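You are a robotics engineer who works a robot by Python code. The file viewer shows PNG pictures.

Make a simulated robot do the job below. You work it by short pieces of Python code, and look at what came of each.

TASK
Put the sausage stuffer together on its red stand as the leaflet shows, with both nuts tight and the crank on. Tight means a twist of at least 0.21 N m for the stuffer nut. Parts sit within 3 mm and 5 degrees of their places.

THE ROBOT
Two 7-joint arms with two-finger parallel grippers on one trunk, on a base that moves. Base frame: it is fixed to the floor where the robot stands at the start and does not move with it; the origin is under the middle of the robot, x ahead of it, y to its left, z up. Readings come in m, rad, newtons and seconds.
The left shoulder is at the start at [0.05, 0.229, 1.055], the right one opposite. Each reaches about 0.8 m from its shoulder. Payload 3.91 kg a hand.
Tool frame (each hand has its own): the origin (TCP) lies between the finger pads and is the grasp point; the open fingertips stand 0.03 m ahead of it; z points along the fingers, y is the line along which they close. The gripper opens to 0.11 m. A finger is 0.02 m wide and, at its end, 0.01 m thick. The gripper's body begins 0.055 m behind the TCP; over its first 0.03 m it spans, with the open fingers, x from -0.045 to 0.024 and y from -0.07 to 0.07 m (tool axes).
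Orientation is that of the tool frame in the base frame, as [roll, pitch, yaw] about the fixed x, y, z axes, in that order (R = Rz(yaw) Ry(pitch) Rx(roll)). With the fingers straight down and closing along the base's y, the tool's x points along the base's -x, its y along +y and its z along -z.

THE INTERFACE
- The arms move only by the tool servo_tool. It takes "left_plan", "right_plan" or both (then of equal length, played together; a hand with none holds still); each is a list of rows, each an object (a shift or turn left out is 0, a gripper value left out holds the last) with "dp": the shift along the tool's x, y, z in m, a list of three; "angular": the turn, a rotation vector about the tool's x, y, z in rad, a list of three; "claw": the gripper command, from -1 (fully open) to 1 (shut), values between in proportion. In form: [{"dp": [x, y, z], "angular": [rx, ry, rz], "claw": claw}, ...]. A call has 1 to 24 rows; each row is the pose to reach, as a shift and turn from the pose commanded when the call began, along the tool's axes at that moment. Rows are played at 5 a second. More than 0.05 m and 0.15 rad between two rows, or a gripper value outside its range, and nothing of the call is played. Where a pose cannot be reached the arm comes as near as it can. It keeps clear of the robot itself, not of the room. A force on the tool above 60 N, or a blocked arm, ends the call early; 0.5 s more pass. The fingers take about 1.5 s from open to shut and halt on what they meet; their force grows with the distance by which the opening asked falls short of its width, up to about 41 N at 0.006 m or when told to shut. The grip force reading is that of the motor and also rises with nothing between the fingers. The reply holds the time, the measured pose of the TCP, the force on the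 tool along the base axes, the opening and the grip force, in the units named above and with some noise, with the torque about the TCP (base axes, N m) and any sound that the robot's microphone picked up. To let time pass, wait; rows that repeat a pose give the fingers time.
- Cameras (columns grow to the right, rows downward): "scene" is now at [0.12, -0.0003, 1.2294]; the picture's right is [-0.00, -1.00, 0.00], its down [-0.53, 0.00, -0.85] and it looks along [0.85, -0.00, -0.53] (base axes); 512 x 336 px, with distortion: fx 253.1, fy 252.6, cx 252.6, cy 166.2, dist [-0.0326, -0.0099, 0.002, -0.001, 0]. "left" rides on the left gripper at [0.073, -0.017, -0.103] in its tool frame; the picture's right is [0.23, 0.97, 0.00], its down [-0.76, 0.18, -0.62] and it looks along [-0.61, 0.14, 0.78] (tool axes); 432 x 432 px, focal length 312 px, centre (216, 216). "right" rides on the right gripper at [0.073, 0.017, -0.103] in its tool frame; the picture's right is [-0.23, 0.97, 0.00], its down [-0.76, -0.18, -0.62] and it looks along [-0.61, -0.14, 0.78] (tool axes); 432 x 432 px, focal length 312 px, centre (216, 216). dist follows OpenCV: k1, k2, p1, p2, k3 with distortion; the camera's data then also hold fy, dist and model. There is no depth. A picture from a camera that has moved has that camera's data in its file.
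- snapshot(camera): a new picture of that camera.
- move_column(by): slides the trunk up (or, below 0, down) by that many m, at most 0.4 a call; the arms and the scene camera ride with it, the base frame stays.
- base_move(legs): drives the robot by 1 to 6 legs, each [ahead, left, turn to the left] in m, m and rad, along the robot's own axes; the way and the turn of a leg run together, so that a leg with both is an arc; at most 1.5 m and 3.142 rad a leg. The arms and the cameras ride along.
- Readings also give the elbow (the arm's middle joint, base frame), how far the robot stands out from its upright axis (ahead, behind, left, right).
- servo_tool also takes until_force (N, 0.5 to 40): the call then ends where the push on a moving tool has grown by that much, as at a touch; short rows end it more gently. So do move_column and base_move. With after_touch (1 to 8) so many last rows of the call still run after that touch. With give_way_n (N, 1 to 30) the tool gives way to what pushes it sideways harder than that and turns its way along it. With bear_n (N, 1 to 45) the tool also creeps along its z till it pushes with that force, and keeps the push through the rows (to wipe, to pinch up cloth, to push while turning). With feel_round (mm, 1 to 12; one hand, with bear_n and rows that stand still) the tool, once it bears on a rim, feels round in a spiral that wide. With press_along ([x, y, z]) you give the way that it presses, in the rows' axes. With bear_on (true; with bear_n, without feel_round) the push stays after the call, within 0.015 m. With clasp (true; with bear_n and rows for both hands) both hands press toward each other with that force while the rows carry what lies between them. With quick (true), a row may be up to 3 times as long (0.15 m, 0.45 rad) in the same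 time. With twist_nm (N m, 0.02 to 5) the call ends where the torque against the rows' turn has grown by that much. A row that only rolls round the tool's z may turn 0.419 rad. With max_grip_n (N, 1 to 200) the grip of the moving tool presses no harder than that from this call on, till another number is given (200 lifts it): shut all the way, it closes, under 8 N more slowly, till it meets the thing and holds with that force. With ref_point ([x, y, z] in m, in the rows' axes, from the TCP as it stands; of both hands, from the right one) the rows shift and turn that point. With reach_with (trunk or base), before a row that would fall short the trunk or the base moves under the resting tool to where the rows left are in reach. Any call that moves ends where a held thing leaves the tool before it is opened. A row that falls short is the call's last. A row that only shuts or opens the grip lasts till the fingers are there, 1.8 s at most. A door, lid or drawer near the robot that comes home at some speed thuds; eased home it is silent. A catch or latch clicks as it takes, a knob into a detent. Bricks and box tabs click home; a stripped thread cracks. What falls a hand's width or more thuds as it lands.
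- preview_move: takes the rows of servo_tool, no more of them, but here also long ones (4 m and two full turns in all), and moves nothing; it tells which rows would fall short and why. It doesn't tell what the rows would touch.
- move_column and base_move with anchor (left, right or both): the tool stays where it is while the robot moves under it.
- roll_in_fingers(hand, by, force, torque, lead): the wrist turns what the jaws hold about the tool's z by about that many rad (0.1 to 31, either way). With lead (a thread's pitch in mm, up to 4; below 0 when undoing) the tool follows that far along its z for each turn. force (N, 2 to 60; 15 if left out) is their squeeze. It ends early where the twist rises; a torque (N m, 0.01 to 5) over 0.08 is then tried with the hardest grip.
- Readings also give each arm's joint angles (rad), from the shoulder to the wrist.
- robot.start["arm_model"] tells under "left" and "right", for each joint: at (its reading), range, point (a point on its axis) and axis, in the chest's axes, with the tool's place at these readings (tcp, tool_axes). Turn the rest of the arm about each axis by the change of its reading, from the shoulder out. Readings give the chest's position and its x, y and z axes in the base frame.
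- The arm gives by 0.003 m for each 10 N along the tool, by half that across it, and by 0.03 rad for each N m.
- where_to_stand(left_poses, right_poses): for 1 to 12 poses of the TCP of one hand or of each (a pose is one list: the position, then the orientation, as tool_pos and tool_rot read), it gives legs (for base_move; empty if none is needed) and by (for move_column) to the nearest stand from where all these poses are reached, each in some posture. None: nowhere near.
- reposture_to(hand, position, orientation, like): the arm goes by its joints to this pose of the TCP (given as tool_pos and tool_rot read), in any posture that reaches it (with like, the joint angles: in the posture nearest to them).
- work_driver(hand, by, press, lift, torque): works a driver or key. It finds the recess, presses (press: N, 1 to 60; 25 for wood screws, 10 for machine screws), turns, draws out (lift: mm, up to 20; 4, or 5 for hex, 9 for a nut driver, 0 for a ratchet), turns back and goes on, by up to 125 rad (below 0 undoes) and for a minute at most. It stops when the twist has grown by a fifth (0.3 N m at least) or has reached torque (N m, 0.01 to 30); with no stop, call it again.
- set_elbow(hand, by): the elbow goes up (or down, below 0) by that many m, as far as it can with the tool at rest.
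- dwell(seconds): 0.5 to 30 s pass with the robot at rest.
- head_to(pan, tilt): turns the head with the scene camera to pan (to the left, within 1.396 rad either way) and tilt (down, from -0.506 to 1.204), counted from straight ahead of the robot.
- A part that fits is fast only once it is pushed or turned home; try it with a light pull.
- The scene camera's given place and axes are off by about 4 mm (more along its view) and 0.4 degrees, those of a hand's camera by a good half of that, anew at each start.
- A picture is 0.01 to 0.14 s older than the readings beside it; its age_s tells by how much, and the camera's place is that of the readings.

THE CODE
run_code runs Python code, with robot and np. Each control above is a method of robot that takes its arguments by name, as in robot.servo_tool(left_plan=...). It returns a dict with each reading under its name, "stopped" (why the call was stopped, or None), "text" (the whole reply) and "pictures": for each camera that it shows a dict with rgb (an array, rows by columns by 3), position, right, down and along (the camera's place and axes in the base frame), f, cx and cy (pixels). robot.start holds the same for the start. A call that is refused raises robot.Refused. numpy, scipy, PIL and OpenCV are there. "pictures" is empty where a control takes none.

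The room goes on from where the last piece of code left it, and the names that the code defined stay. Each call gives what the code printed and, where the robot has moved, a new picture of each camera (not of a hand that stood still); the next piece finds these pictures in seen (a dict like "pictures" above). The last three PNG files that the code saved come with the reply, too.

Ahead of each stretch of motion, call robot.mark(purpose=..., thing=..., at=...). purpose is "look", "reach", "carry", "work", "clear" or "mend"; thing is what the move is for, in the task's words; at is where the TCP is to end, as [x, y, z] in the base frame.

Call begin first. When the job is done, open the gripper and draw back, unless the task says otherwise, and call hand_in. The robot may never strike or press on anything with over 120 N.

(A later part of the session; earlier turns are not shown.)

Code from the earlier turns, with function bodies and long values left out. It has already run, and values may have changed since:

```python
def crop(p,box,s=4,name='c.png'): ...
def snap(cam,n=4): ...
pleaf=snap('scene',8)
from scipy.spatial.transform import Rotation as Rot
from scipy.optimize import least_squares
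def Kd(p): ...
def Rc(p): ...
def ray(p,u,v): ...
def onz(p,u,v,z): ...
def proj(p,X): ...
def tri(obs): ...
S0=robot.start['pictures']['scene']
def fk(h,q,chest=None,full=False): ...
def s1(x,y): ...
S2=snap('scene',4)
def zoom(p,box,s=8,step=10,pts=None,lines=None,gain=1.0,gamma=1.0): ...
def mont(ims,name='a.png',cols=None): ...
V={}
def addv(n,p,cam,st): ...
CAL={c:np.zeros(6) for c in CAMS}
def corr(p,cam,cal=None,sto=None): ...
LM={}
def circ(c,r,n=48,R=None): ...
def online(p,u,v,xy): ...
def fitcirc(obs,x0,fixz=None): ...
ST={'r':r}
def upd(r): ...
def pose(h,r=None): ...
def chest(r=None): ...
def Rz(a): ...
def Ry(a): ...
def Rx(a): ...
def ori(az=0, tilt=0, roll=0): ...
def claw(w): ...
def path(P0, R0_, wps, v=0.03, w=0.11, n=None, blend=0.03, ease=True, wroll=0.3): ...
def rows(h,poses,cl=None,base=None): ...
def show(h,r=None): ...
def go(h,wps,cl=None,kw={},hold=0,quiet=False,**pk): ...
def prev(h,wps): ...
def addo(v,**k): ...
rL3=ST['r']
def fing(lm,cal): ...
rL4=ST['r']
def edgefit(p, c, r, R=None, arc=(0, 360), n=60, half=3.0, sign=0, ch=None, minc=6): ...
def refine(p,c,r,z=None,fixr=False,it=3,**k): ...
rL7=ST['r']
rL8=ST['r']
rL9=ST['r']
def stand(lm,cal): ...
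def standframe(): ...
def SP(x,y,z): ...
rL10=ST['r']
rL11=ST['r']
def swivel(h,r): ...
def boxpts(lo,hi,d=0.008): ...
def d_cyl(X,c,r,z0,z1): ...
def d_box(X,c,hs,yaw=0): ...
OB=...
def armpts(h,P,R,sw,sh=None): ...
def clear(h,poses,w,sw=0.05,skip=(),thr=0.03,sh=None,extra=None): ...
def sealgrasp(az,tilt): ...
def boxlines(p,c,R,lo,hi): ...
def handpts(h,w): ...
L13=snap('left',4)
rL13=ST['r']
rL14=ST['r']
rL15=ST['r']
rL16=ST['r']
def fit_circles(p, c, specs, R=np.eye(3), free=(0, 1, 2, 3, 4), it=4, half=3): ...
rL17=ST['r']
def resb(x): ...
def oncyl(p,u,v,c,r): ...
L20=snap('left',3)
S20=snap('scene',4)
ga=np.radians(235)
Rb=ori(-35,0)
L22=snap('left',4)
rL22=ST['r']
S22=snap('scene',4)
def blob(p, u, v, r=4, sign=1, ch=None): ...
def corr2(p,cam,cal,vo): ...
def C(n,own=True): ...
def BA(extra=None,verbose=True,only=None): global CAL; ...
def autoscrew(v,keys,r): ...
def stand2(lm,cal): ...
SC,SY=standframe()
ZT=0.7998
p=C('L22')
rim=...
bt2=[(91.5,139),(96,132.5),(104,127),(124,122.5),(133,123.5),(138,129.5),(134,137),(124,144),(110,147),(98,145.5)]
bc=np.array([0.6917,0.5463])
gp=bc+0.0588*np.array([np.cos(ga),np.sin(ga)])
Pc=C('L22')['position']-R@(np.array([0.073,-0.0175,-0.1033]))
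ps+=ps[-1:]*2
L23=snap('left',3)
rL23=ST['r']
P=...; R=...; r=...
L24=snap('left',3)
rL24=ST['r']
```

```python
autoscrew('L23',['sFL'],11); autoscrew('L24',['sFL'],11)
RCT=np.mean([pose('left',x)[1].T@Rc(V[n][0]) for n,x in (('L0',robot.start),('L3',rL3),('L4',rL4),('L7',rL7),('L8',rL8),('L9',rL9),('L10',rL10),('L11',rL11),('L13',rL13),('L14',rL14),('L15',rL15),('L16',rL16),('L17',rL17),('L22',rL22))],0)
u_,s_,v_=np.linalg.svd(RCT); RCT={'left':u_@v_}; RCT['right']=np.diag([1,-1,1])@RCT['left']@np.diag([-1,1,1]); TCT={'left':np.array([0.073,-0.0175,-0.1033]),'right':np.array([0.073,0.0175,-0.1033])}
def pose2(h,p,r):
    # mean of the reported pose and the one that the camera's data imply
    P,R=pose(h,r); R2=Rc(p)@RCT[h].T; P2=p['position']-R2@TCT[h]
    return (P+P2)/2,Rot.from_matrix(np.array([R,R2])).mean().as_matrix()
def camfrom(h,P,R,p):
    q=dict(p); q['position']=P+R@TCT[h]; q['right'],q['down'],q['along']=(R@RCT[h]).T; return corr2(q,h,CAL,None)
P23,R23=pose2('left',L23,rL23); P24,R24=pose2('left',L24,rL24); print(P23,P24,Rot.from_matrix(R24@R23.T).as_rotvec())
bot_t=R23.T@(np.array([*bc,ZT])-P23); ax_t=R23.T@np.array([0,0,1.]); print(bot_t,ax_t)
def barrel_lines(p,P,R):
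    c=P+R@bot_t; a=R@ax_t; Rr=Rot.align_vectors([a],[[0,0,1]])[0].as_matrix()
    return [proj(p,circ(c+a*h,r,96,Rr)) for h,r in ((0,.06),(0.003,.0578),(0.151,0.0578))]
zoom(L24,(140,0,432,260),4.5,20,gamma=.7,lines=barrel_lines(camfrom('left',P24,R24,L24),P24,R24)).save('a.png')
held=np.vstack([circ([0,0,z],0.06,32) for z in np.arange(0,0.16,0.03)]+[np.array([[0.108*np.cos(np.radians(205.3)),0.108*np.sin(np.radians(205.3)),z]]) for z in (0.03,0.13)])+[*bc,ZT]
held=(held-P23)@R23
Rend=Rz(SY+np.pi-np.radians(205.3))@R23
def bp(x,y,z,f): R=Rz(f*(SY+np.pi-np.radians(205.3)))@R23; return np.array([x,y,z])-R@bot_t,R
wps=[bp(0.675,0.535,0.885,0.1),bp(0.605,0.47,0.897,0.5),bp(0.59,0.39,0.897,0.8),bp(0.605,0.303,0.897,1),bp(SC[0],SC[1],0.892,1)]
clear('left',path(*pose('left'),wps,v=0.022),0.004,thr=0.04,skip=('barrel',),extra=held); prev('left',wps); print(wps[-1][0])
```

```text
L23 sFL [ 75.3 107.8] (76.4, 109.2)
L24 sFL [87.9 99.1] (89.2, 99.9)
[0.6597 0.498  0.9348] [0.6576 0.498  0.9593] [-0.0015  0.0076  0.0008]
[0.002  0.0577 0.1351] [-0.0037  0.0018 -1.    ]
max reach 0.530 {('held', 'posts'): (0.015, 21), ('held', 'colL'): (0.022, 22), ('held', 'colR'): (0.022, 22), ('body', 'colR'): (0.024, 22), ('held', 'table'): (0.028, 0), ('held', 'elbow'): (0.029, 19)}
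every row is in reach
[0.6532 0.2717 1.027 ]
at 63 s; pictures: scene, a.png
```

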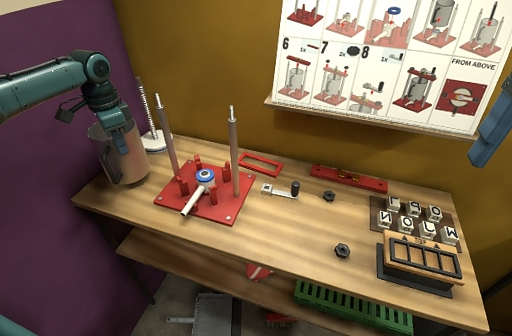

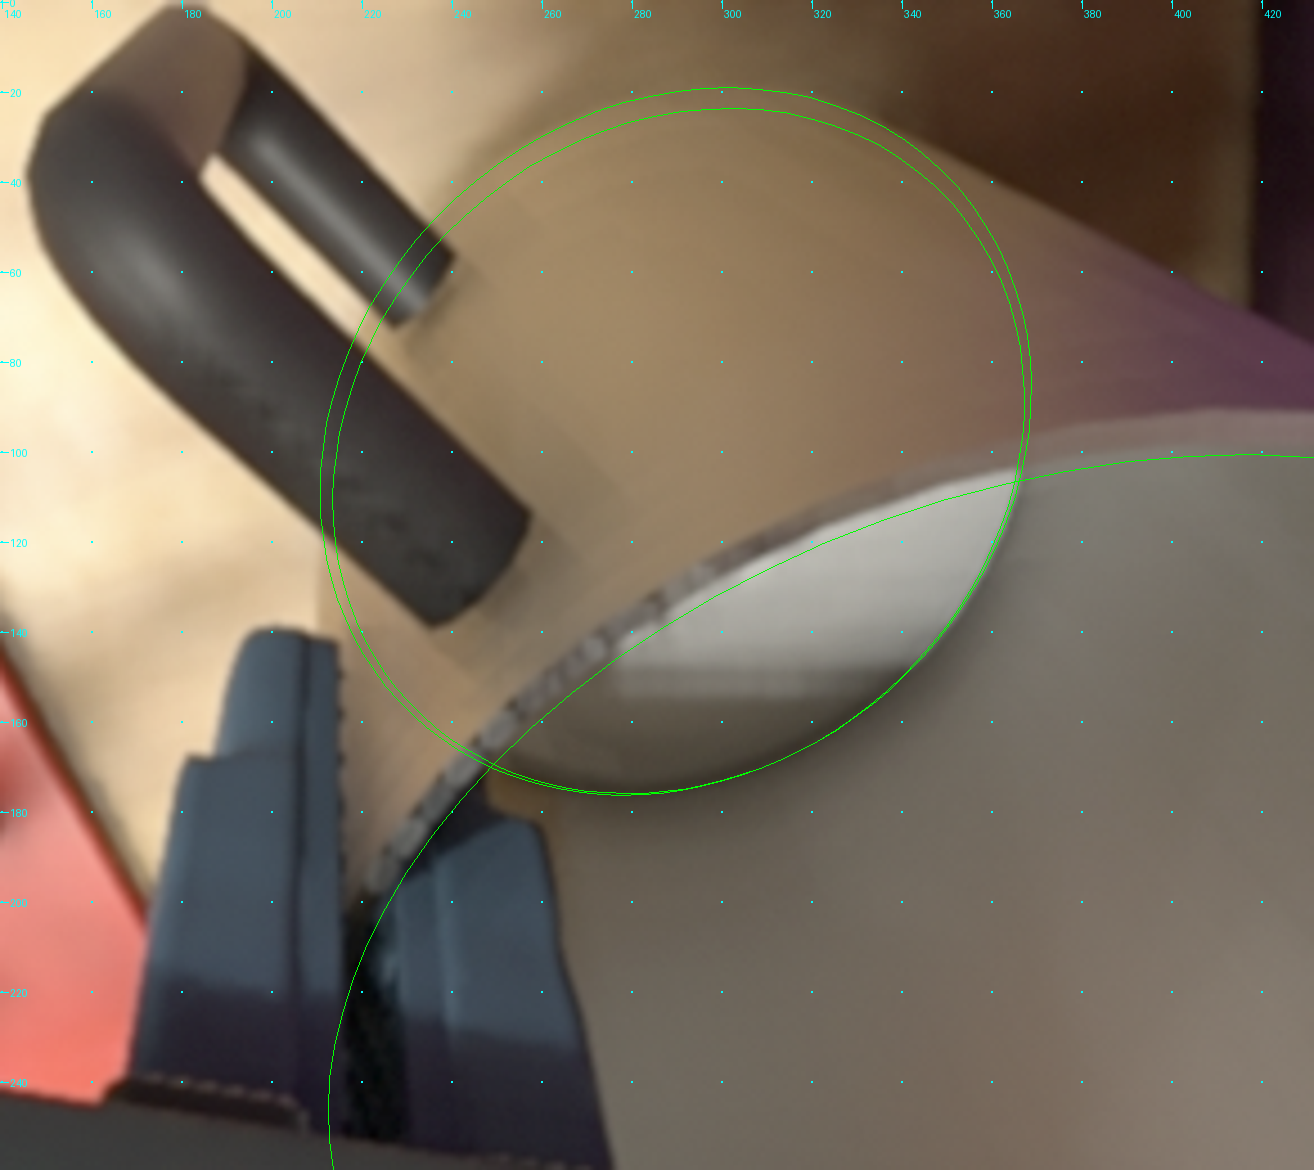

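```python
r=go('left',wps,v=0.022,cl=1,hold=1)
L25=snap('left',4); rL25=ST['r']; addv('L25',L25,'left',2); S25=snap('scene',6); addv('S25',S25,'scene',2)
P,R=pose2('left',L25,rL25); print('bottom',P+R@bot_t,'axis',R@ax_t)
pc=camfrom('left',P,R,L25)
zoom(L25,(0,0,432,280),3,20,gamma=.8,lines=barrel_lines(pc,P,R),pts=proj(pc,[LM[k] for k in('sFR','sFL','pegR','pegL')]+[SP(-.1223,0,.833)])).save('a.png')
zoom(S25,(150,90,260,225),8,lines=barrel_lines(C('S25'),P,R)[::2],pts=proj(C('S25'),[LM[k] for k in('sFR','sFL','sBR')])).save('b.png')
```

```text
left t 68.2 pos [0.6552, 0.2716, 1.027] rot [3.136, -0.001, 2.067] F [-0.2, 0.3, -10.8] T [-0.3, 0.46, 0.03] w 0.003 gf 41.2 
   q [1.691, 0.846, -1.593, 1.566, 1.642, -1.635, -0.36] elbow [0.4137, 0.4535, 1.1948] chest [0.1484, 0.0022, 1.1689] stopped None
    ["left joints allow a turn about the tool's z of: [2.618, -3.316]"]
bottom [0.706  0.3009 0.8918] axis [-0.0028 -0.0062  1.    ]
at 68 s; pictures: scene, left, a.png, b.png
```

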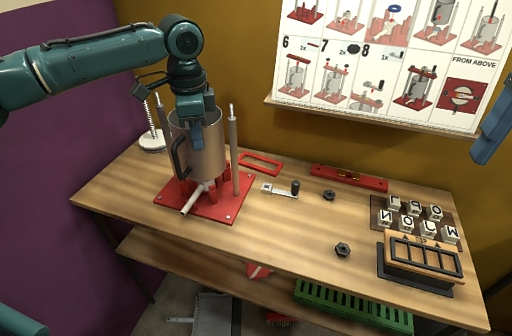

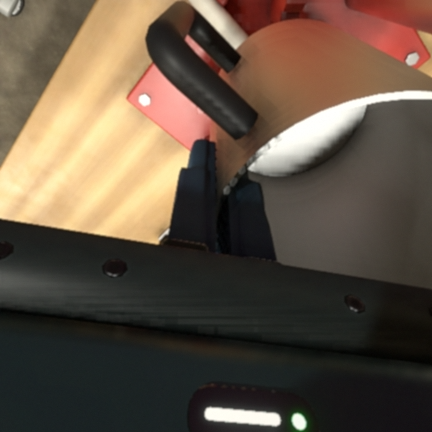

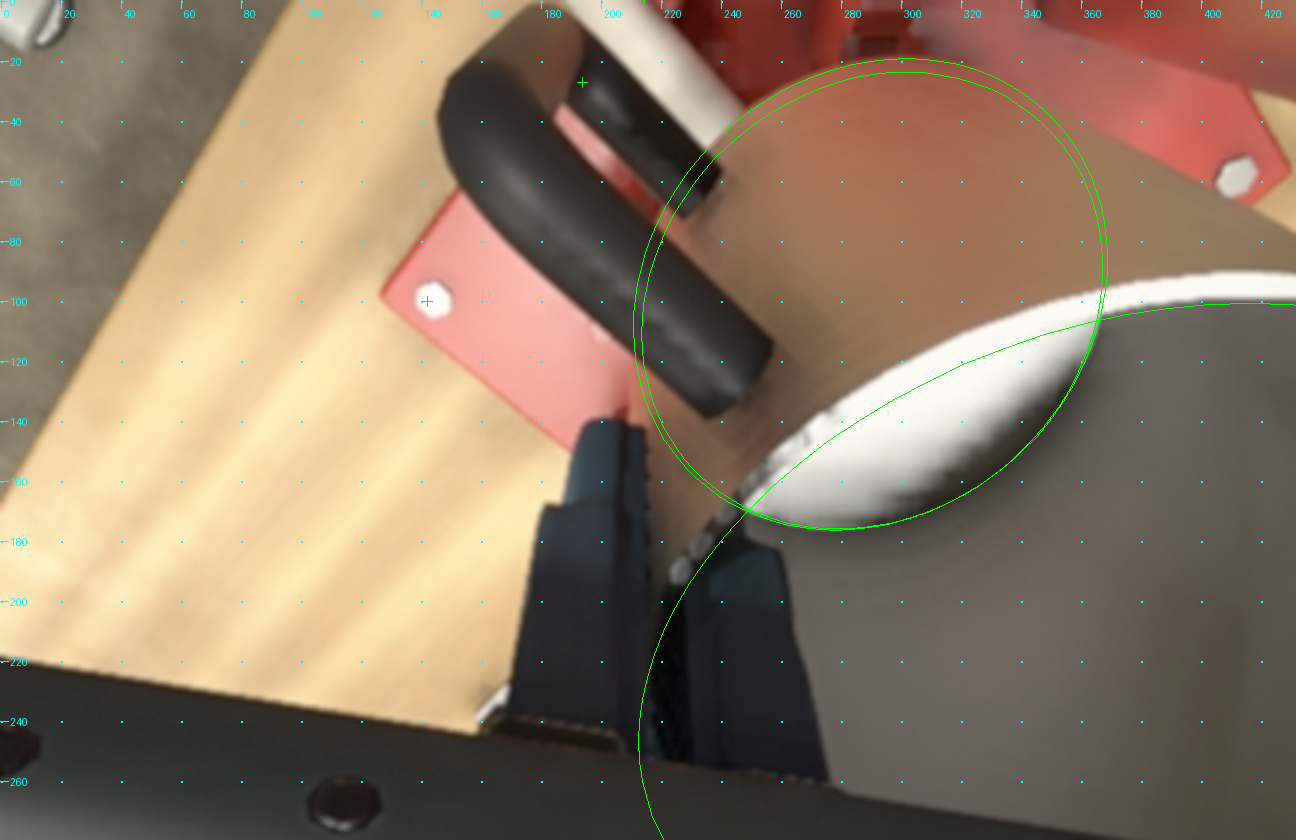

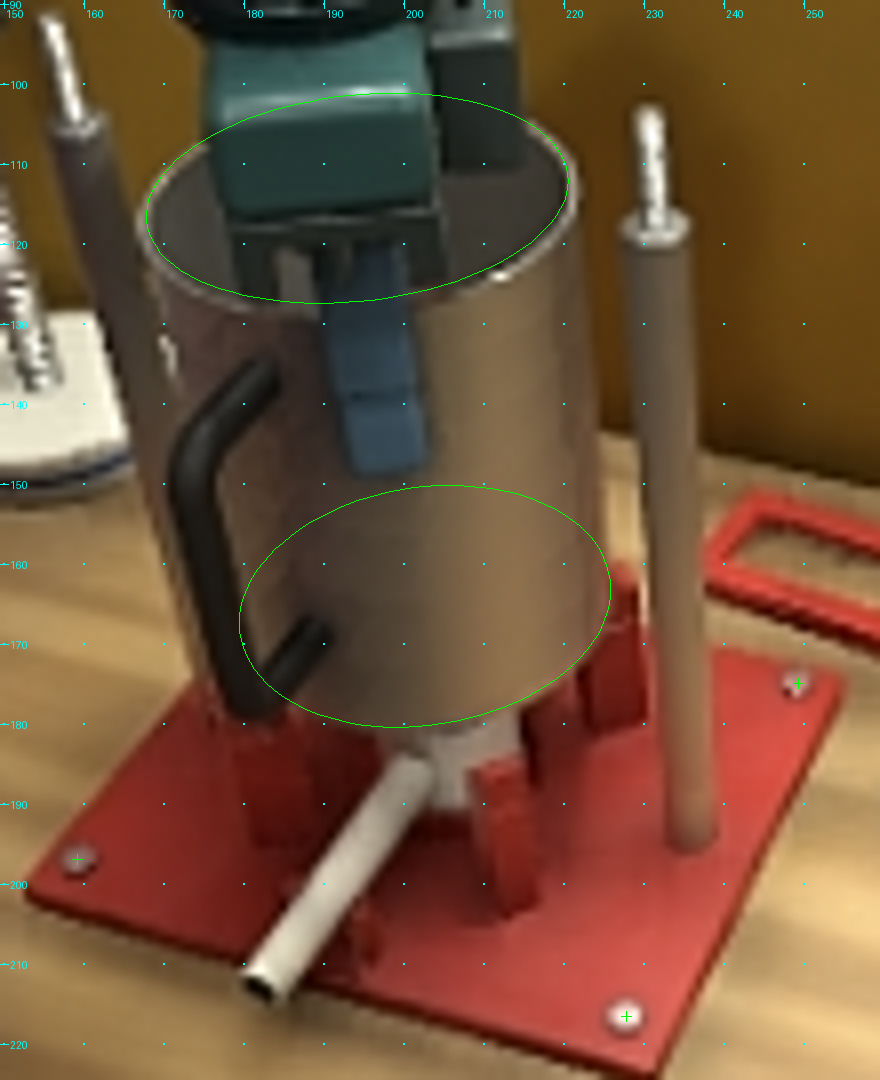

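```python
def locate(h,p,r,obs,sp=0.0008,sr=0.0012):
    # tool pose that best fits the readings and the landmarks seen
    P,R=pose2(h,p,r)
    def mk(x): return P+x[:3],Rot.from_rotvec(x[3:]).as_matrix()@R
    def res(x):
        pc=camfrom(h,*mk(x),p)
        return np.concatenate([(proj(pc,[LM[k] if isinstance(k,str) else k for k,_ in obs])-np.array([u for _,u in obs])).ravel()/0.5,x[:3]/sp,x[3:]/sr])
    s=least_squares(res,np.zeros(6),x_scale=1e-3); print('locate',s.x,np.round(s.fun[:-6]*0.5,1)); return mk(s.x)
ob=[('sFR',blob(L25,144,99.5,9)),('sBL',blob(L25,411.5,58.5,9,ch=[-.5,0,1]))]; print(ob)
Pt,Rt=locate('left',L25,rL25,ob); b=Pt+Rt@bot_t; a=Rt@ax_t; print(b,a)
dR=Rot.align_vectors([[0,0,1]],[a])[0].as_matrix(); Rn=dR@Rt
def bpose(z): return np.array([SC[0],SC[1],z])-Rn@bot_t,Rn
ps=[bpose(z) for z in (0.890,0.886,0.882,0.879,0.876,0.873,0.870,0.868,0.866,0.864,0.862,0.860,0.858,0.856)]
r=upd(robot.servo_tool(left_plan=rows('left',ps,1,base=(Pt,Rt)),until_force=8)); show('left')
L26=snap('left',4); rL26=ST['r']; addv('L26',L26,'left',2); S26=snap('scene',6); addv('S26',S26,'scene',2)
P,R=pose2('left',L26,rL26); print('bottom',P+R@bot_t,'axis',R@ax_t)
zoom(L26,(0,0,432,280),3,20,gamma=.8).save('a.png')
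zoom(S26,(150,100,260,225),8).save('b.png')
```

```text
[('sFR', (144.0, 99.8)), ('sBL', (411.7, 58.8))]
locate [-0.001  -0.0014 -0.0007 -0.0009  0.0007 -0.0002] [-0.1 -0.1 -0.5 -0. ]
[0.7048 0.2994 0.891 ] [-0.0021 -0.0053  1.    ]
left t 71.8 pos [0.655, 0.2736, 0.9972] rot [3.133, 0.004, 2.067] F [0.7, 0.5, -9.6] T [-0.3, 0.43, 0.0] w 0.003 gf 40.8 
   q [1.635, 0.859, -1.609, 1.581, 1.607, -1.573, -0.358] elbow [0.4114, 0.4556, 1.1825] chest [0.1477, 0.0036, 1.1696] stopped stopped in row 14 (left hand): the force on the tool changed by as much as was asked; the commanded pose now lies on the row's line, as far along as the tool got
    ["left joints allow a turn about the tool's z of: [2.618, -3.316]", "stopped in row 14 (left hand): the force on the tool changed by as much as was asked; the commanded pose now lies on the row's line, as far along as the tool got"]
bottom [0.7061 0.3021 0.863 ] axis [-0.0074 -0.0022  1.    ]
at 72 s; pictures: scene, left, a.png, b.png
```

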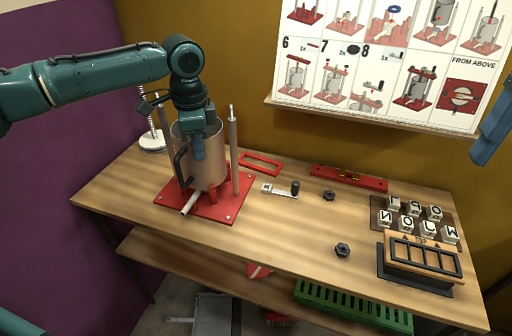

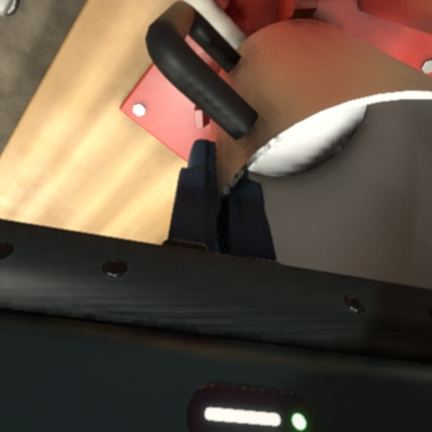

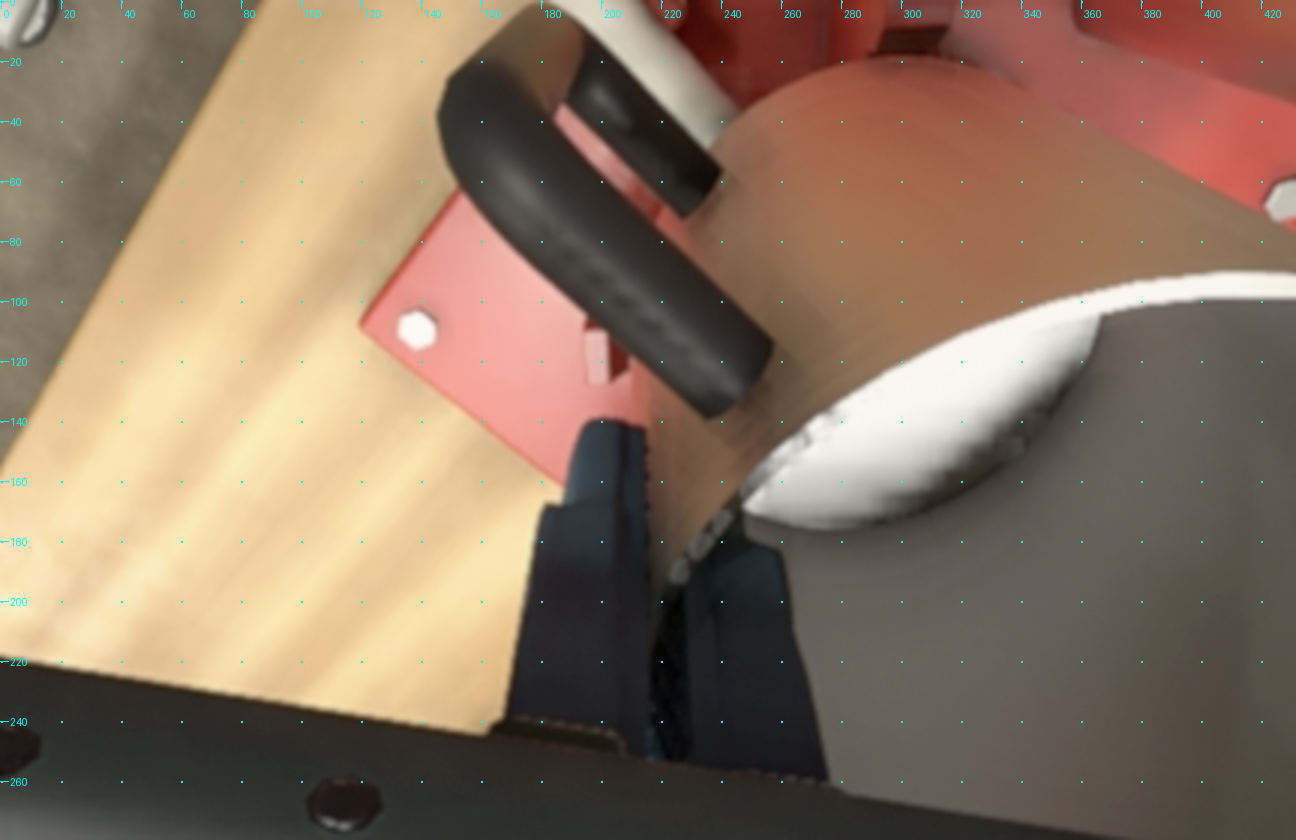

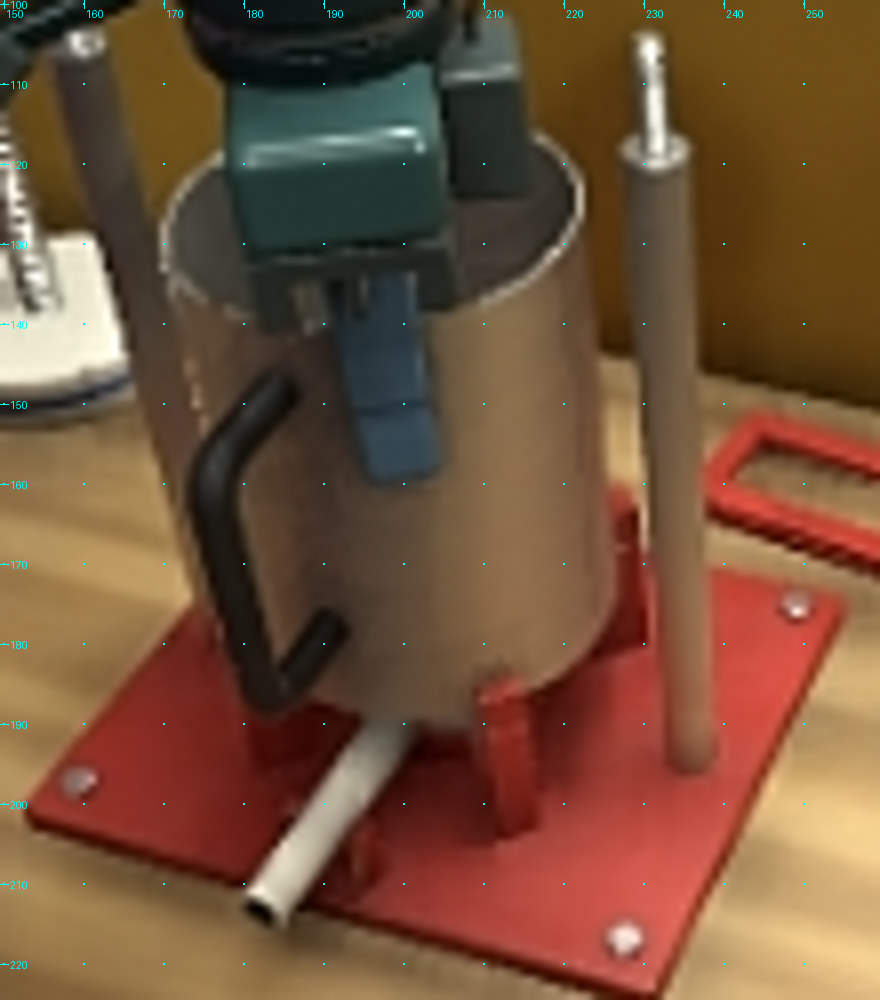

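```python
P,R=pose('left')
ps=[(P+[0,0,-dz],R) for dz in (0.001,0.002,0.003,0.003,0.003,0.003)]
r=upd(robot.servo_tool(left_plan=rows('left',ps,1))); show('left')
L27=snap('left',2); rL27=ST['r']; P,R=pose2('left',L27,rL27); print('bottom',P+R@bot_t,'axis',R@ax_t)
zoom(S26,(125,60,180,160),9,gamma=.8).save('a.png')
```

```text
left t 73.0 pos [0.6548, 0.2734, 0.9972] rot [3.132, 0.004, 2.067] F [1.4, 0.8, -3.3] T [-0.28, 0.39, 0.04] w 0.003 gf 40.8 
   q [1.635, 0.859, -1.607, 1.581, 1.604, -1.573, -0.358] elbow [0.4114, 0.4556, 1.1825] chest [0.1472, 0.0035, 1.1697] stopped None
    ["left joints allow a turn about the tool's z of: [2.618, -3.316]"]
bottom [0.706  0.3021 0.8631] axis [-0.0087 -0.0033  1.    ]
at 73 s; pictures: scene, a.png
```

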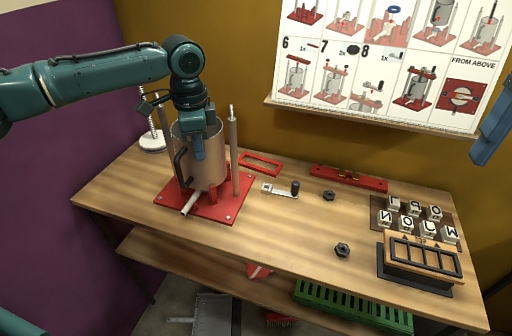

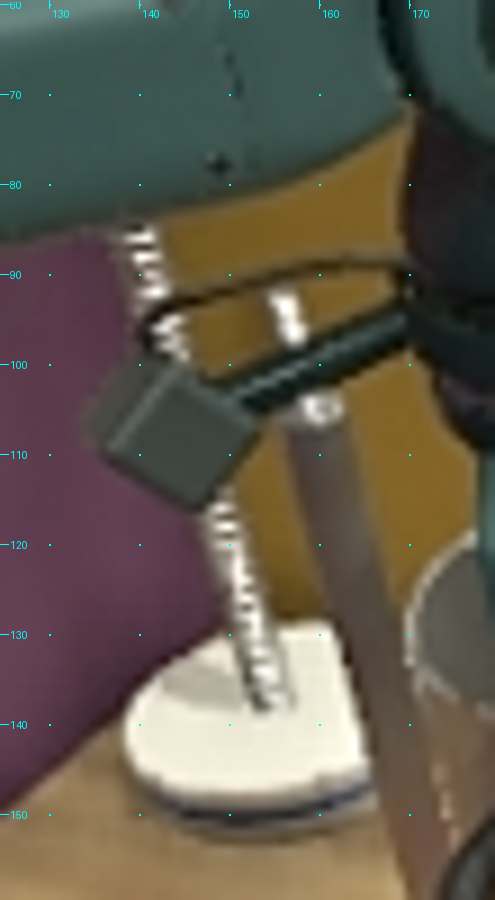

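```python
robot.mark(purpose="clear", thing="steel barrel", at=[0.6548,0.2734,1.085])
P,R=pose('left')
ps=[(P,R)]+path(P,R,[(P+[0,0,0.095],R)],v=0.025)
r=upd(robot.servo_tool(left_plan=rows('left',ps,claw(0.03)))); show('left')
L28=snap('left',4); rL28=ST['r']; addv('L28',L28,'left',2); S28=snap('scene',6); addv('S28',S28,'scene',2)
P,R=pose2('left',L28,rL28); pc=camfrom('left',P,R,L28)
zoom(L28,(0,0,432,280),3,20,gamma=.8,lines=[proj(pc,circ(SP(0,0,z),r)) for z,r in((1.0125,.06),(.8655,.0102))],pts=proj(pc,[LM[k] for k in('sFR','sBL','studR')]+[SP(-.1,0,0.987)])).save('a.png')
mont([zoom(S22,(255,85,300,125),12),zoom(S20,(290,88,335,128),12),zoom(S2,(298,35,343,75),12),zoom(S0,(178,75,223,110),12),zoom(pleaf,(158,215,203,250),12),zoom(S22,(455,120,500,160),12)],'b.png',cols=3)
```

```text
left t 76.6 pos [0.6551, 0.2722, 1.0886] rot [3.132, 0.004, 2.063] F [0.2, -0.6, -0.4] T [0.02, 0.03, -0.02] w 0.0296 gf 0.1 
   q [1.766, 0.822, -1.513, 1.515, 1.688, -1.768, -0.372] elbow [0.415, 0.4468, 1.2149] chest [0.1466, 0.0033, 1.1703] stopped None
    ["left joints allow a turn about the tool's z of: [2.618, -3.316]"]
at 77 s; pictures: scene, left, a.png, b.png
```

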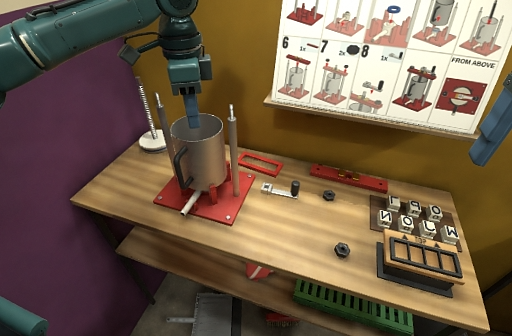

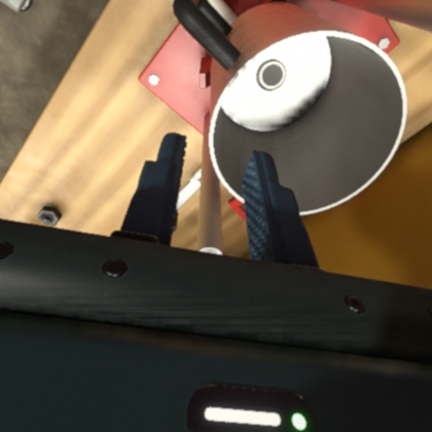

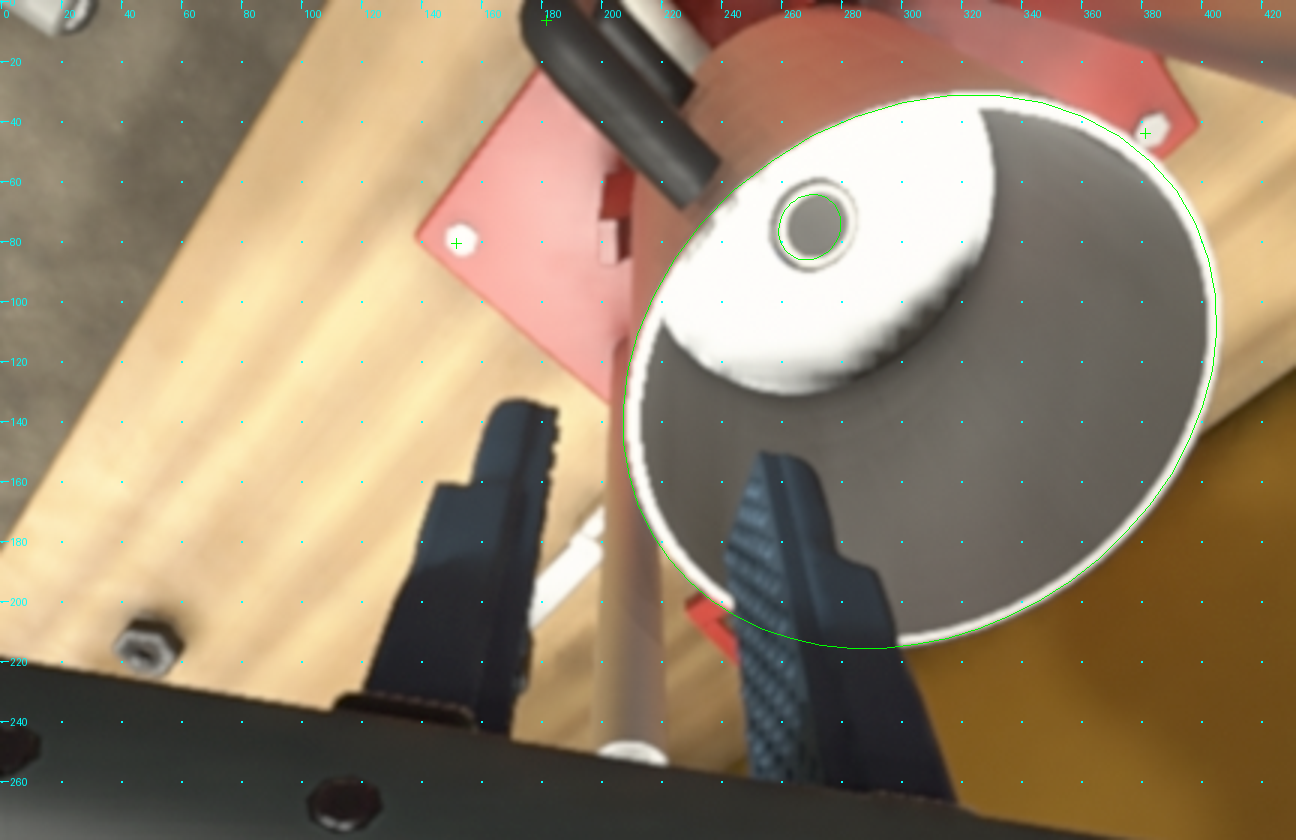

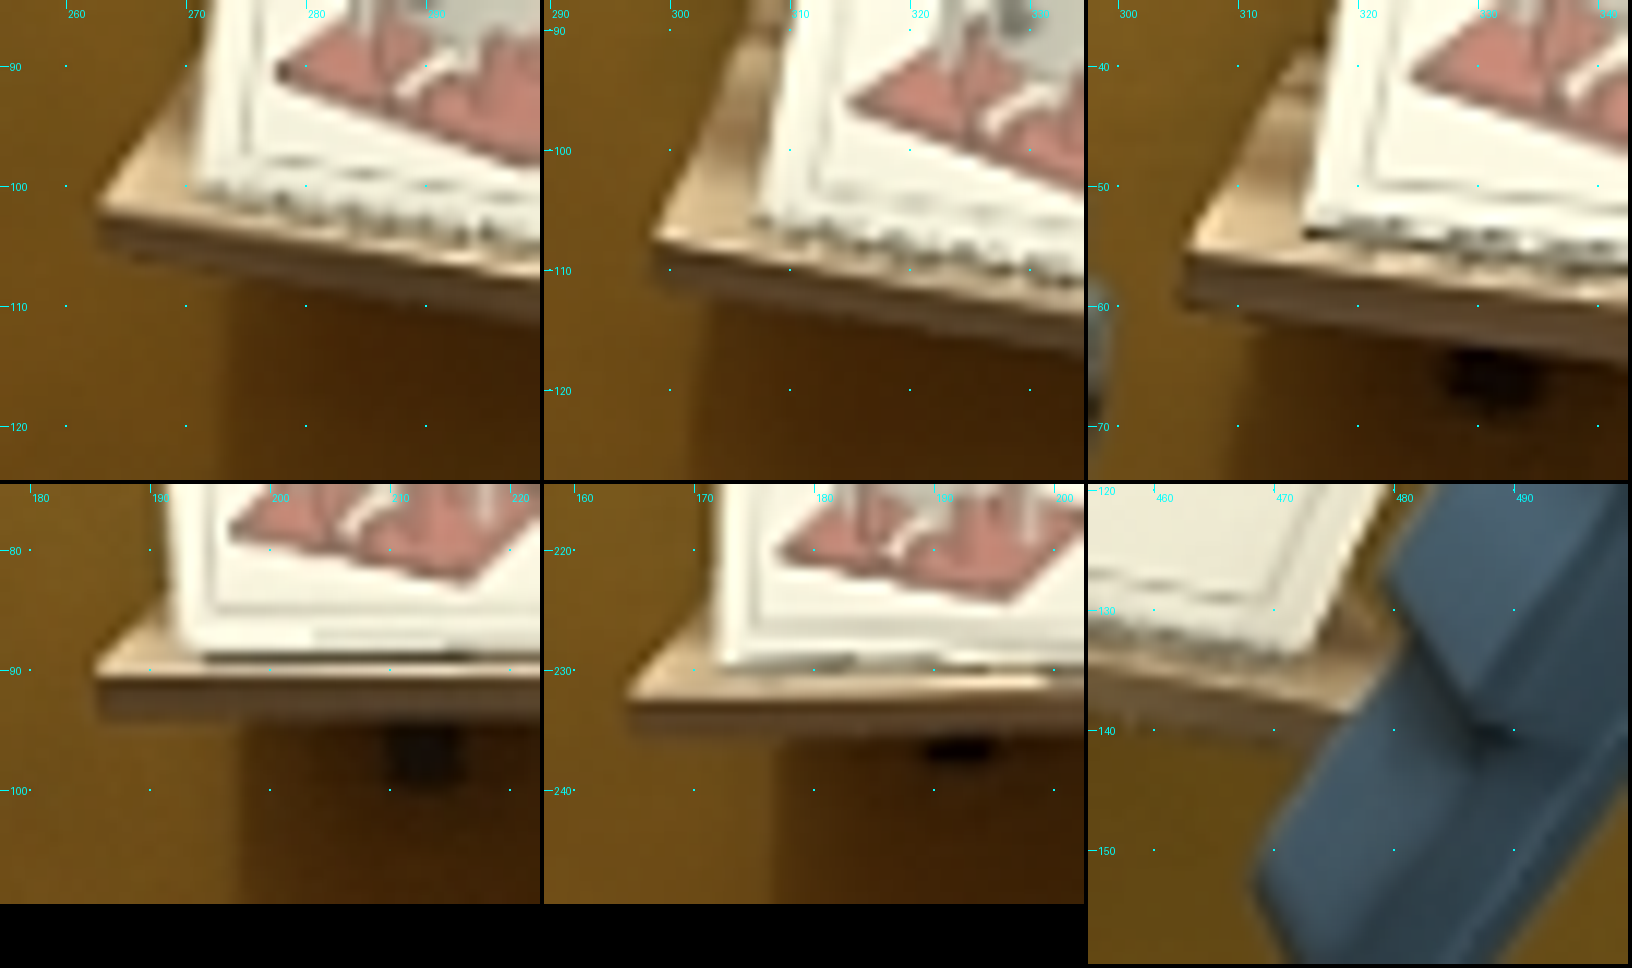

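```python
X,e=tri([(C('S22'),262.5,101.8),(C('S20'),298.3,107.5),(C('S2'),305.3,55.3),(C('S0'),185.2,90.4),(C('SL'),164.2,232.6)]); print('shelf FL',X,e)
print('shelf BL',onz(C('S2'),314.5,38.5,X[2]),onz(C('S20'),306,90,X[2]),'FR',onz(C('S0'),361.5,92,X[2]),onz(C('SL'),336,229.5,X[2]),'under',online(C('S0'),185.5,94.2,X[:2]))
print('bracket',tri([(C('S0'),213,100),(C('S2'),331.5,69),(C('SL'),192,238)]))
print('table back edge',[onz(C('R20'),u,v,ZT) for u,v in ((135,255),(200,246),(360,222.5))],[onz(C('R21'),u,v,ZT) for u,v in ((240,238),(360,221.5))])
ob=[('sFR',blob(L28,153,79.5,8)),('sBL',(384,42.5))]
Pt,Rt=locate('left',L28,rL28,ob); pc=camfrom('left',Pt,Rt,L28)
for z in (1.011,1.013,1.015): print(z,refine(pc,SP(0,0,z),0.0578,sign=1,arc=(-60,100),half=3,ch=[0,0,1],fixr=True), refine(pc,SP(0,0,z),0.0605,sign=-1,arc=(-60,290),half=3,ch=[0,0,1]))
print('spigot',refine(pc,SP(0,0,.8655),0.0102,sign=1),'hole',refine(pc,SP(0,0,.8655),0.0152,sign=1,half=1.5))
X=onz(pc,181,6,0.987); print('handle',np.degrees(np.arctan2(X[1]-SC[1],X[0]-SC[0])),oncyl(pc,233,61,SC[:2],0.0605))
zoom(S28,(125,68,175,160),10,gamma=.8).save('a.png')
mont([zoom(L22,(305,200,380,280),7),zoom(L20,(385,120,432,290),4),zoom(L13,(265,185,405,270),6)],'b.png')
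```

```text
shelf FL [0.7958 0.1681 1.0477] [array([0. , 0.1]), array([0.1, 0. ]), array([-0.2, -0. ]), array([-0.2,  0.1]), array([ 0.2, -0.2])]
shelf BL [0.9298 0.1646 1.0477] [0.8958 0.1648 1.0477] FR [ 0.7809 -0.2927  1.0477] [ 0.7775 -0.2912  1.0477] under [0.7958 0.168  1.0379]
bracket (array([0.8987, 0.1124, 0.9913]), [array([-0.2, -0.3]), array([-0.1, -0.2]), array([0.3, 0.4])])
table back edge [array([ 0.902 , -0.3772,  0.7998]), array([ 0.908 , -0.2258,  0.7998]), array([0.9175, 0.1178, 0.7998])] [array([ 0.9063, -0.2202,  0.7998]), array([0.9168, 0.0338, 0.7998])]
locate [-0.0005 -0.0018 -0.0003 -0.0012  0.0005 -0.0003] [-0.2  0.1 -0.5  0.2]
1.011 (array([0.7038, 0.2992, 1.011 ]), 0.0578, np.float64(0.04), 53) (array([0.7042, 0.2989, 1.011 ]), np.float64(0.060467277808929326), np.float64(0.08), 56)
1.013 (array([0.702 , 0.2991, 1.013 ]), 0.0578, np.float64(0.15), 53) (array([0.703 , 0.2992, 1.013 ]), np.float64(0.05980193756456286), np.float64(0.08), 56)
1.015 (array([0.7002, 0.2994, 1.015 ]), 0.0578, np.float64(0.19), 46) (array([0.7019, 0.2995, 1.015 ]), np.float64(0.059136899663219826), np.float64(0.08), 56)
spigot (array([0.7044, 0.3002, 0.8655]), np.float64(0.009969507869622302), np.float64(0.07), 60) hole (array([0.7037, 0.2995, 0.8655]), np.float64(0.014753638915941926), np.float64(0.1), 60)
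handle 179.50988969767937 (array([0.6431, 0.2998, 0.9876]), np.float64(180.38081386695697))
at 77 s; pictures: a.png
```

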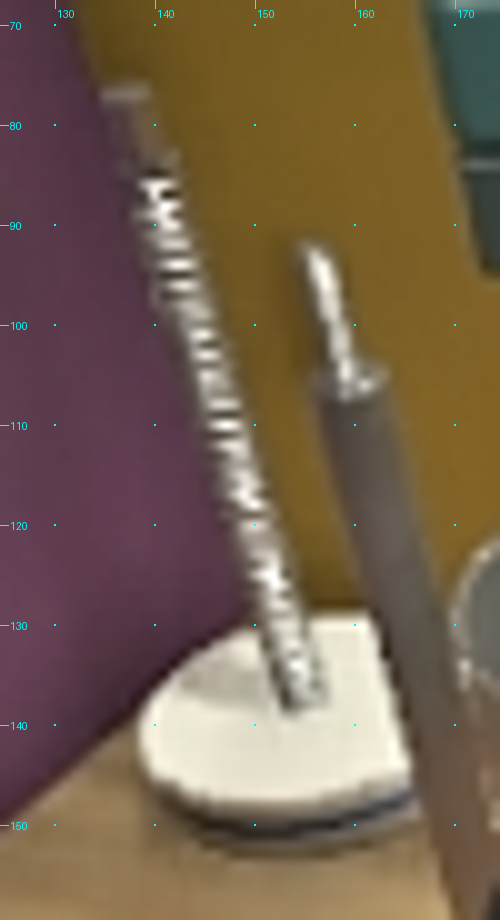

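```python
OB['barrel']=lambda X:np.minimum(d_cyl(X,SC,.061,.86,1.013),d_box(X,SP(-.085,0,.94),[.025,.008,.058],SY))
OB['wall']=lambda X:0.921+0.035*X[:,1]-X[:,0]
OB['shelf']=lambda X:np.min([d_box(X,[.867,-.065,1.238],[.08,.232,.2],-0.035),d_box(X,[.89,.112,1.015],[.05,.012,.028],-0.035),d_box(X,[.878,-.24,1.015],[.05,.012,.028],-0.035)],0)
OB['table']=lambda X:d_box(X,[.73,.14,.78],[.2,.51,ZT-.78],-0.035)
print(fitcirc([(C('L13'),[(272,240),(278,253),(296,261),(352,219.5),(375,222.5),(392,231),(398,240),(390,251.5),(372,260)]),(C('L22'),[(371,213),(362,229),(346,240),(322,248)]),(C('S22'),[(150,130.3),(160,129),(141,147-0.5),(150,148),(160,147.3)])],[.86,.57,.058,.82]))
print(onz(C('S22'),154.3,137.3,0.826),onz(C('S9'),169.5,111.3,0.826),onz(C('S1'),60.5,35.5,0.826))
rod=np.array([0.853,0.561,1.044])
OB['piston']=lambda X:np.minimum(d_cyl(X,rod,.058,.8,.826),d_cyl(X,rod,.007,.8,1.045))
Rp=ori(20,55,180); Php=rod+[0,0,0.005]-0.065*Rp[:,2]
wps=[([0.66,0.33,1.135],ori(0,15,90)),([0.70,0.47,1.135],ori(15,42,150)),(Php,Rp)]
clear('left',path(*pose('left'),wps,v=0.025),0.04,thr=0.05); prev('left',wps+[(rod-[0,0,.012]-0.008*Rp[:,2],Rp)]); print(len(path(*pose('left'),wps,v=0.025)))
```

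```text
(array([0.8503, 0.5598, 0.0576, 0.8269]), array([-0.2, -0.8,  1. ,  0.4,  0.7, -1.6, -1.8, -1.5,  1.4, -1. ,  0.2, -1.5, -1.3,  2.8,  0.3,  1.3, -1.3,  3.1]))
[0.8548 0.5677 0.826 ] [0.8567 0.5665 0.826 ] [0.861  0.5708 0.826 ]
max reach 0.528 {('fingers', 'colL'): (0.031, 10), ('fingers', 'piston'): (0.036, 22), ('fingers', 'barrel'): (0.047, 0)}
every row is in reach
23
at 77 s; pictures: scene
```

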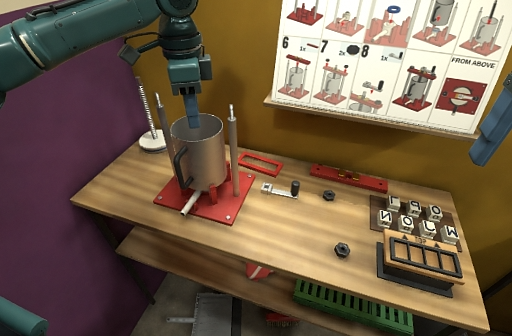

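```python
robot.mark(purpose="reach", thing="piston with its threaded rod", at=(rod-[0,0,.012]).tolist())
r=go('left',wps,v=0.025,cl=claw(0.045))
L29=snap('left',6); rL29=ST['r']; addv('L29',L29,'left',2); S29=snap('scene',4); addv('S29',S29,'scene',2)
P,R=pose2('left',L29,rL29); pc=camfrom('left',P,R,L29); u,v=proj(pc,rod)[0]
zoom(L29,(0,0,432,280),3,20,gamma=.8,lines=[proj(pc,circ([*rod[:2],.826],.057))],pts=[(u,v)]).save('a.png')
zoom(L29,(u-40,v-40,u+40,v+70),9,gamma=.7).save('b.png')
```

```text
left t 81.6 pos [0.8022, 0.5438, 1.0838] rot [-3.139, -0.954, 0.345] F [-0.5, -0.8, -0.1] T [-0.01, 0.01, 0.02] w 0.0449 gf 0.1 
   q [1.653, 1.089, -1.623, 1.185, 1.075, -0.768, -2.485] elbow [0.356, 0.4978, 1.1839] chest [0.1471, 0.0027, 1.1719] stopped None
    ["left joints allow a turn about the tool's z of: [0.524, -5.76]"]
at 82 s; pictures: scene, left, a.png, b.png
```

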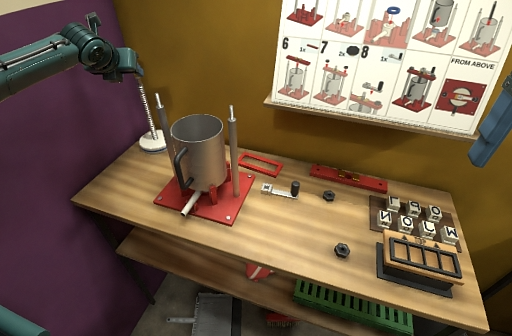

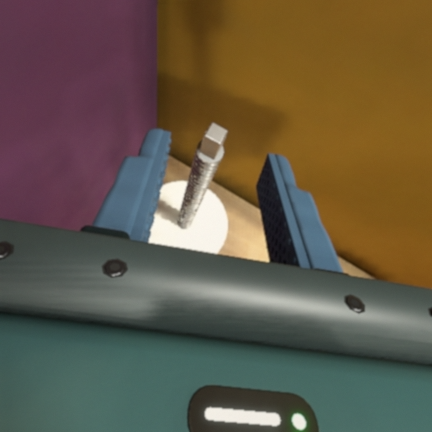

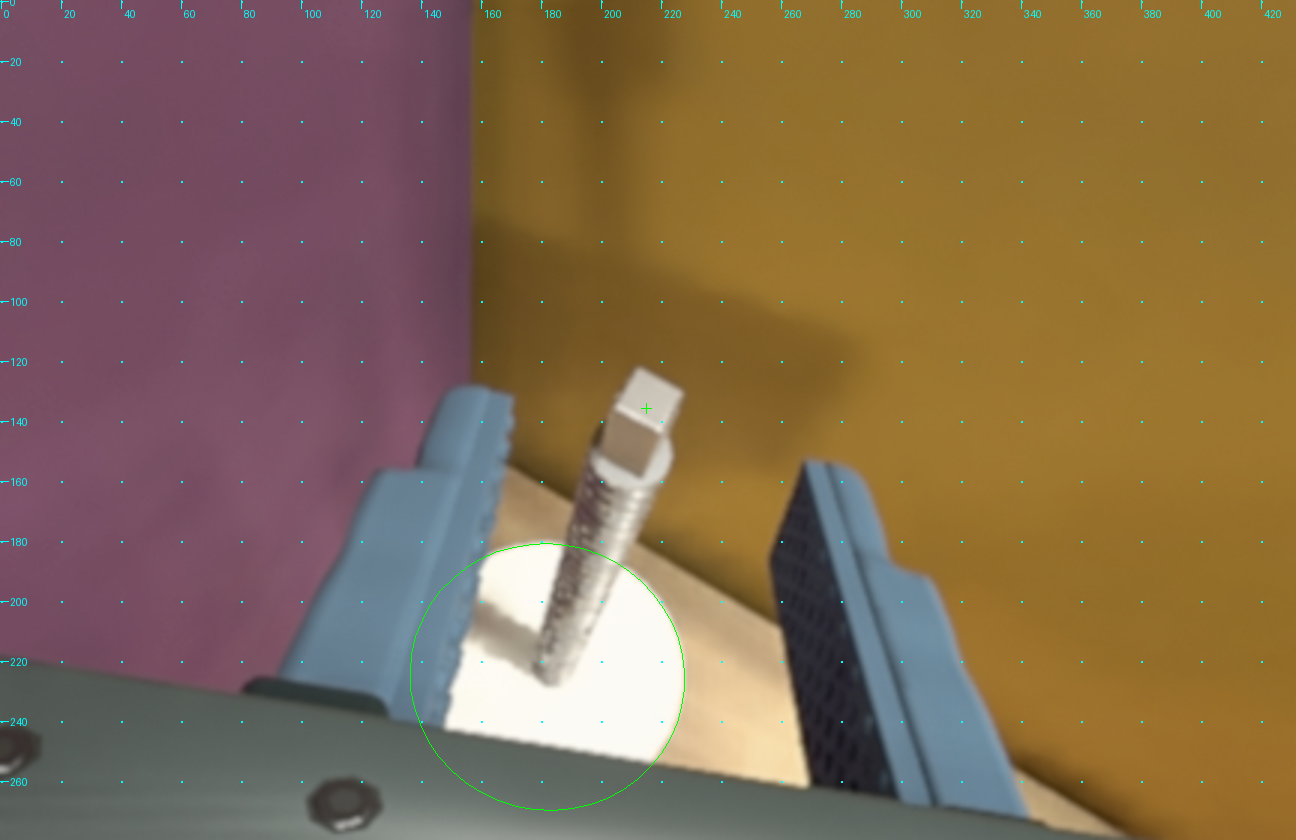

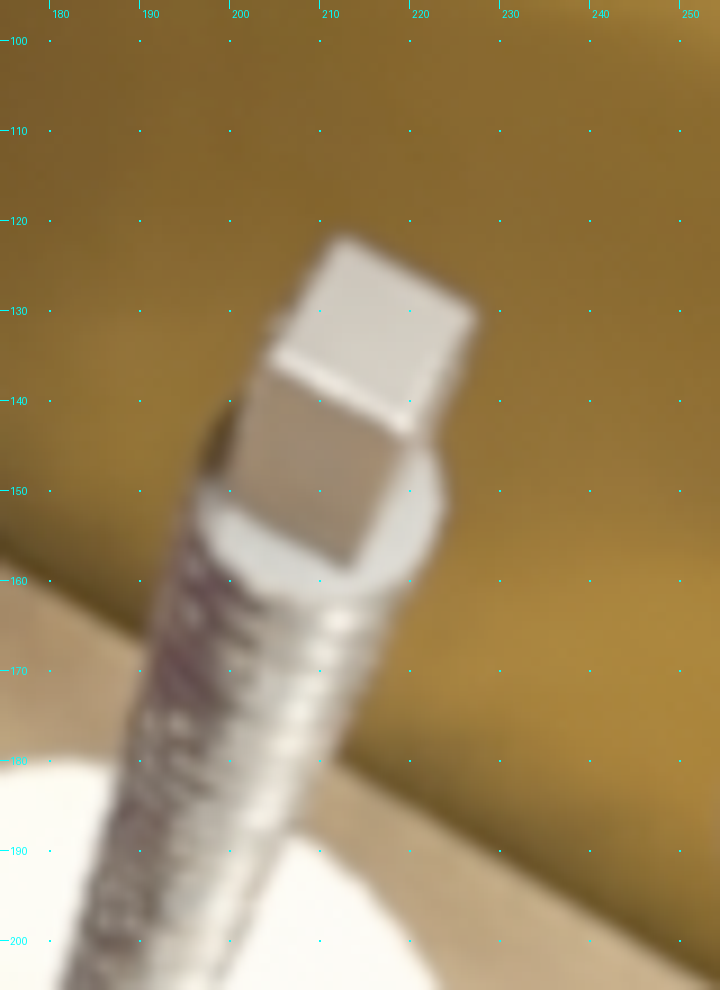

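```python
cor=[(212.4,121.2),(228,130.2),(220.5,145),(204,136)]
cu=np.mean(cor,0)
X,e=tri([(pc,*cu),(C('S4'),152.6,36.6),(C('S22'),136.8,76.7)]); print(X,e); rod=X
Q=np.array([onz(pc,*c,rod[2]) for c in cor]); D=np.roll(Q,-1,0)-Q; print(np.linalg.norm(D,axis=1),np.degrees(np.arctan2(D[:,1],D[:,0])))
print('shoulder',online(pc,213.4,158.8,Q[2][:2]),online(pc,198.5,150.5,Q[3][:2]))
q=refine(pc,[*rod[:2],0.826],0.057,sign=-1,arc=(-80,10),ch=[0,0,1],fixr=True); print(q)
print('wall corner',tri([(pc,156.5,100),(C('L22'),410,250)]))
o1,r1=ray(pc,156.5,20);o2,r2=ray(C('S9'),156,75); t=np.linalg.solve(np.array([r1[:2],-r2[:2]]).T,(o2-o1)[:2]); print(o1[:2]+t[0]*r1[:2])
o2,r2=ray(C('L22'),410,250); t=np.linalg.solve(np.array([r1[:2],-r2[:2]]).T,(o2-o1)[:2]); print(o1[:2]+t[0]*r1[:2])
zoom(L13,(265,180,410,270),9,gamma=.7).save('a.png')
```

```text
[0.8534 0.5624 1.0433] [array([-3.2,  1.3]), array([ 0.3, -0.2]), array([ 0.4, -0.2])]
[0.0107 0.0112 0.0109 0.0115] [ -90.2565 -176.8294   91.1778    1.8751]
shoulder [0.8496 0.5563 1.0239] [0.8493 0.5672 1.0244]
(array([0.8538, 0.5616, 0.826 ]), 0.057, np.float64(0.17), 60)
wall corner (array([1.0175, 0.6862, 0.7757]), [array([4.8, 2.9]), array([ 6.1, -0.8])])
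[0.9454 0.6537]
[0.9413 0.6514]
at 82 s; pictures: a.png
```

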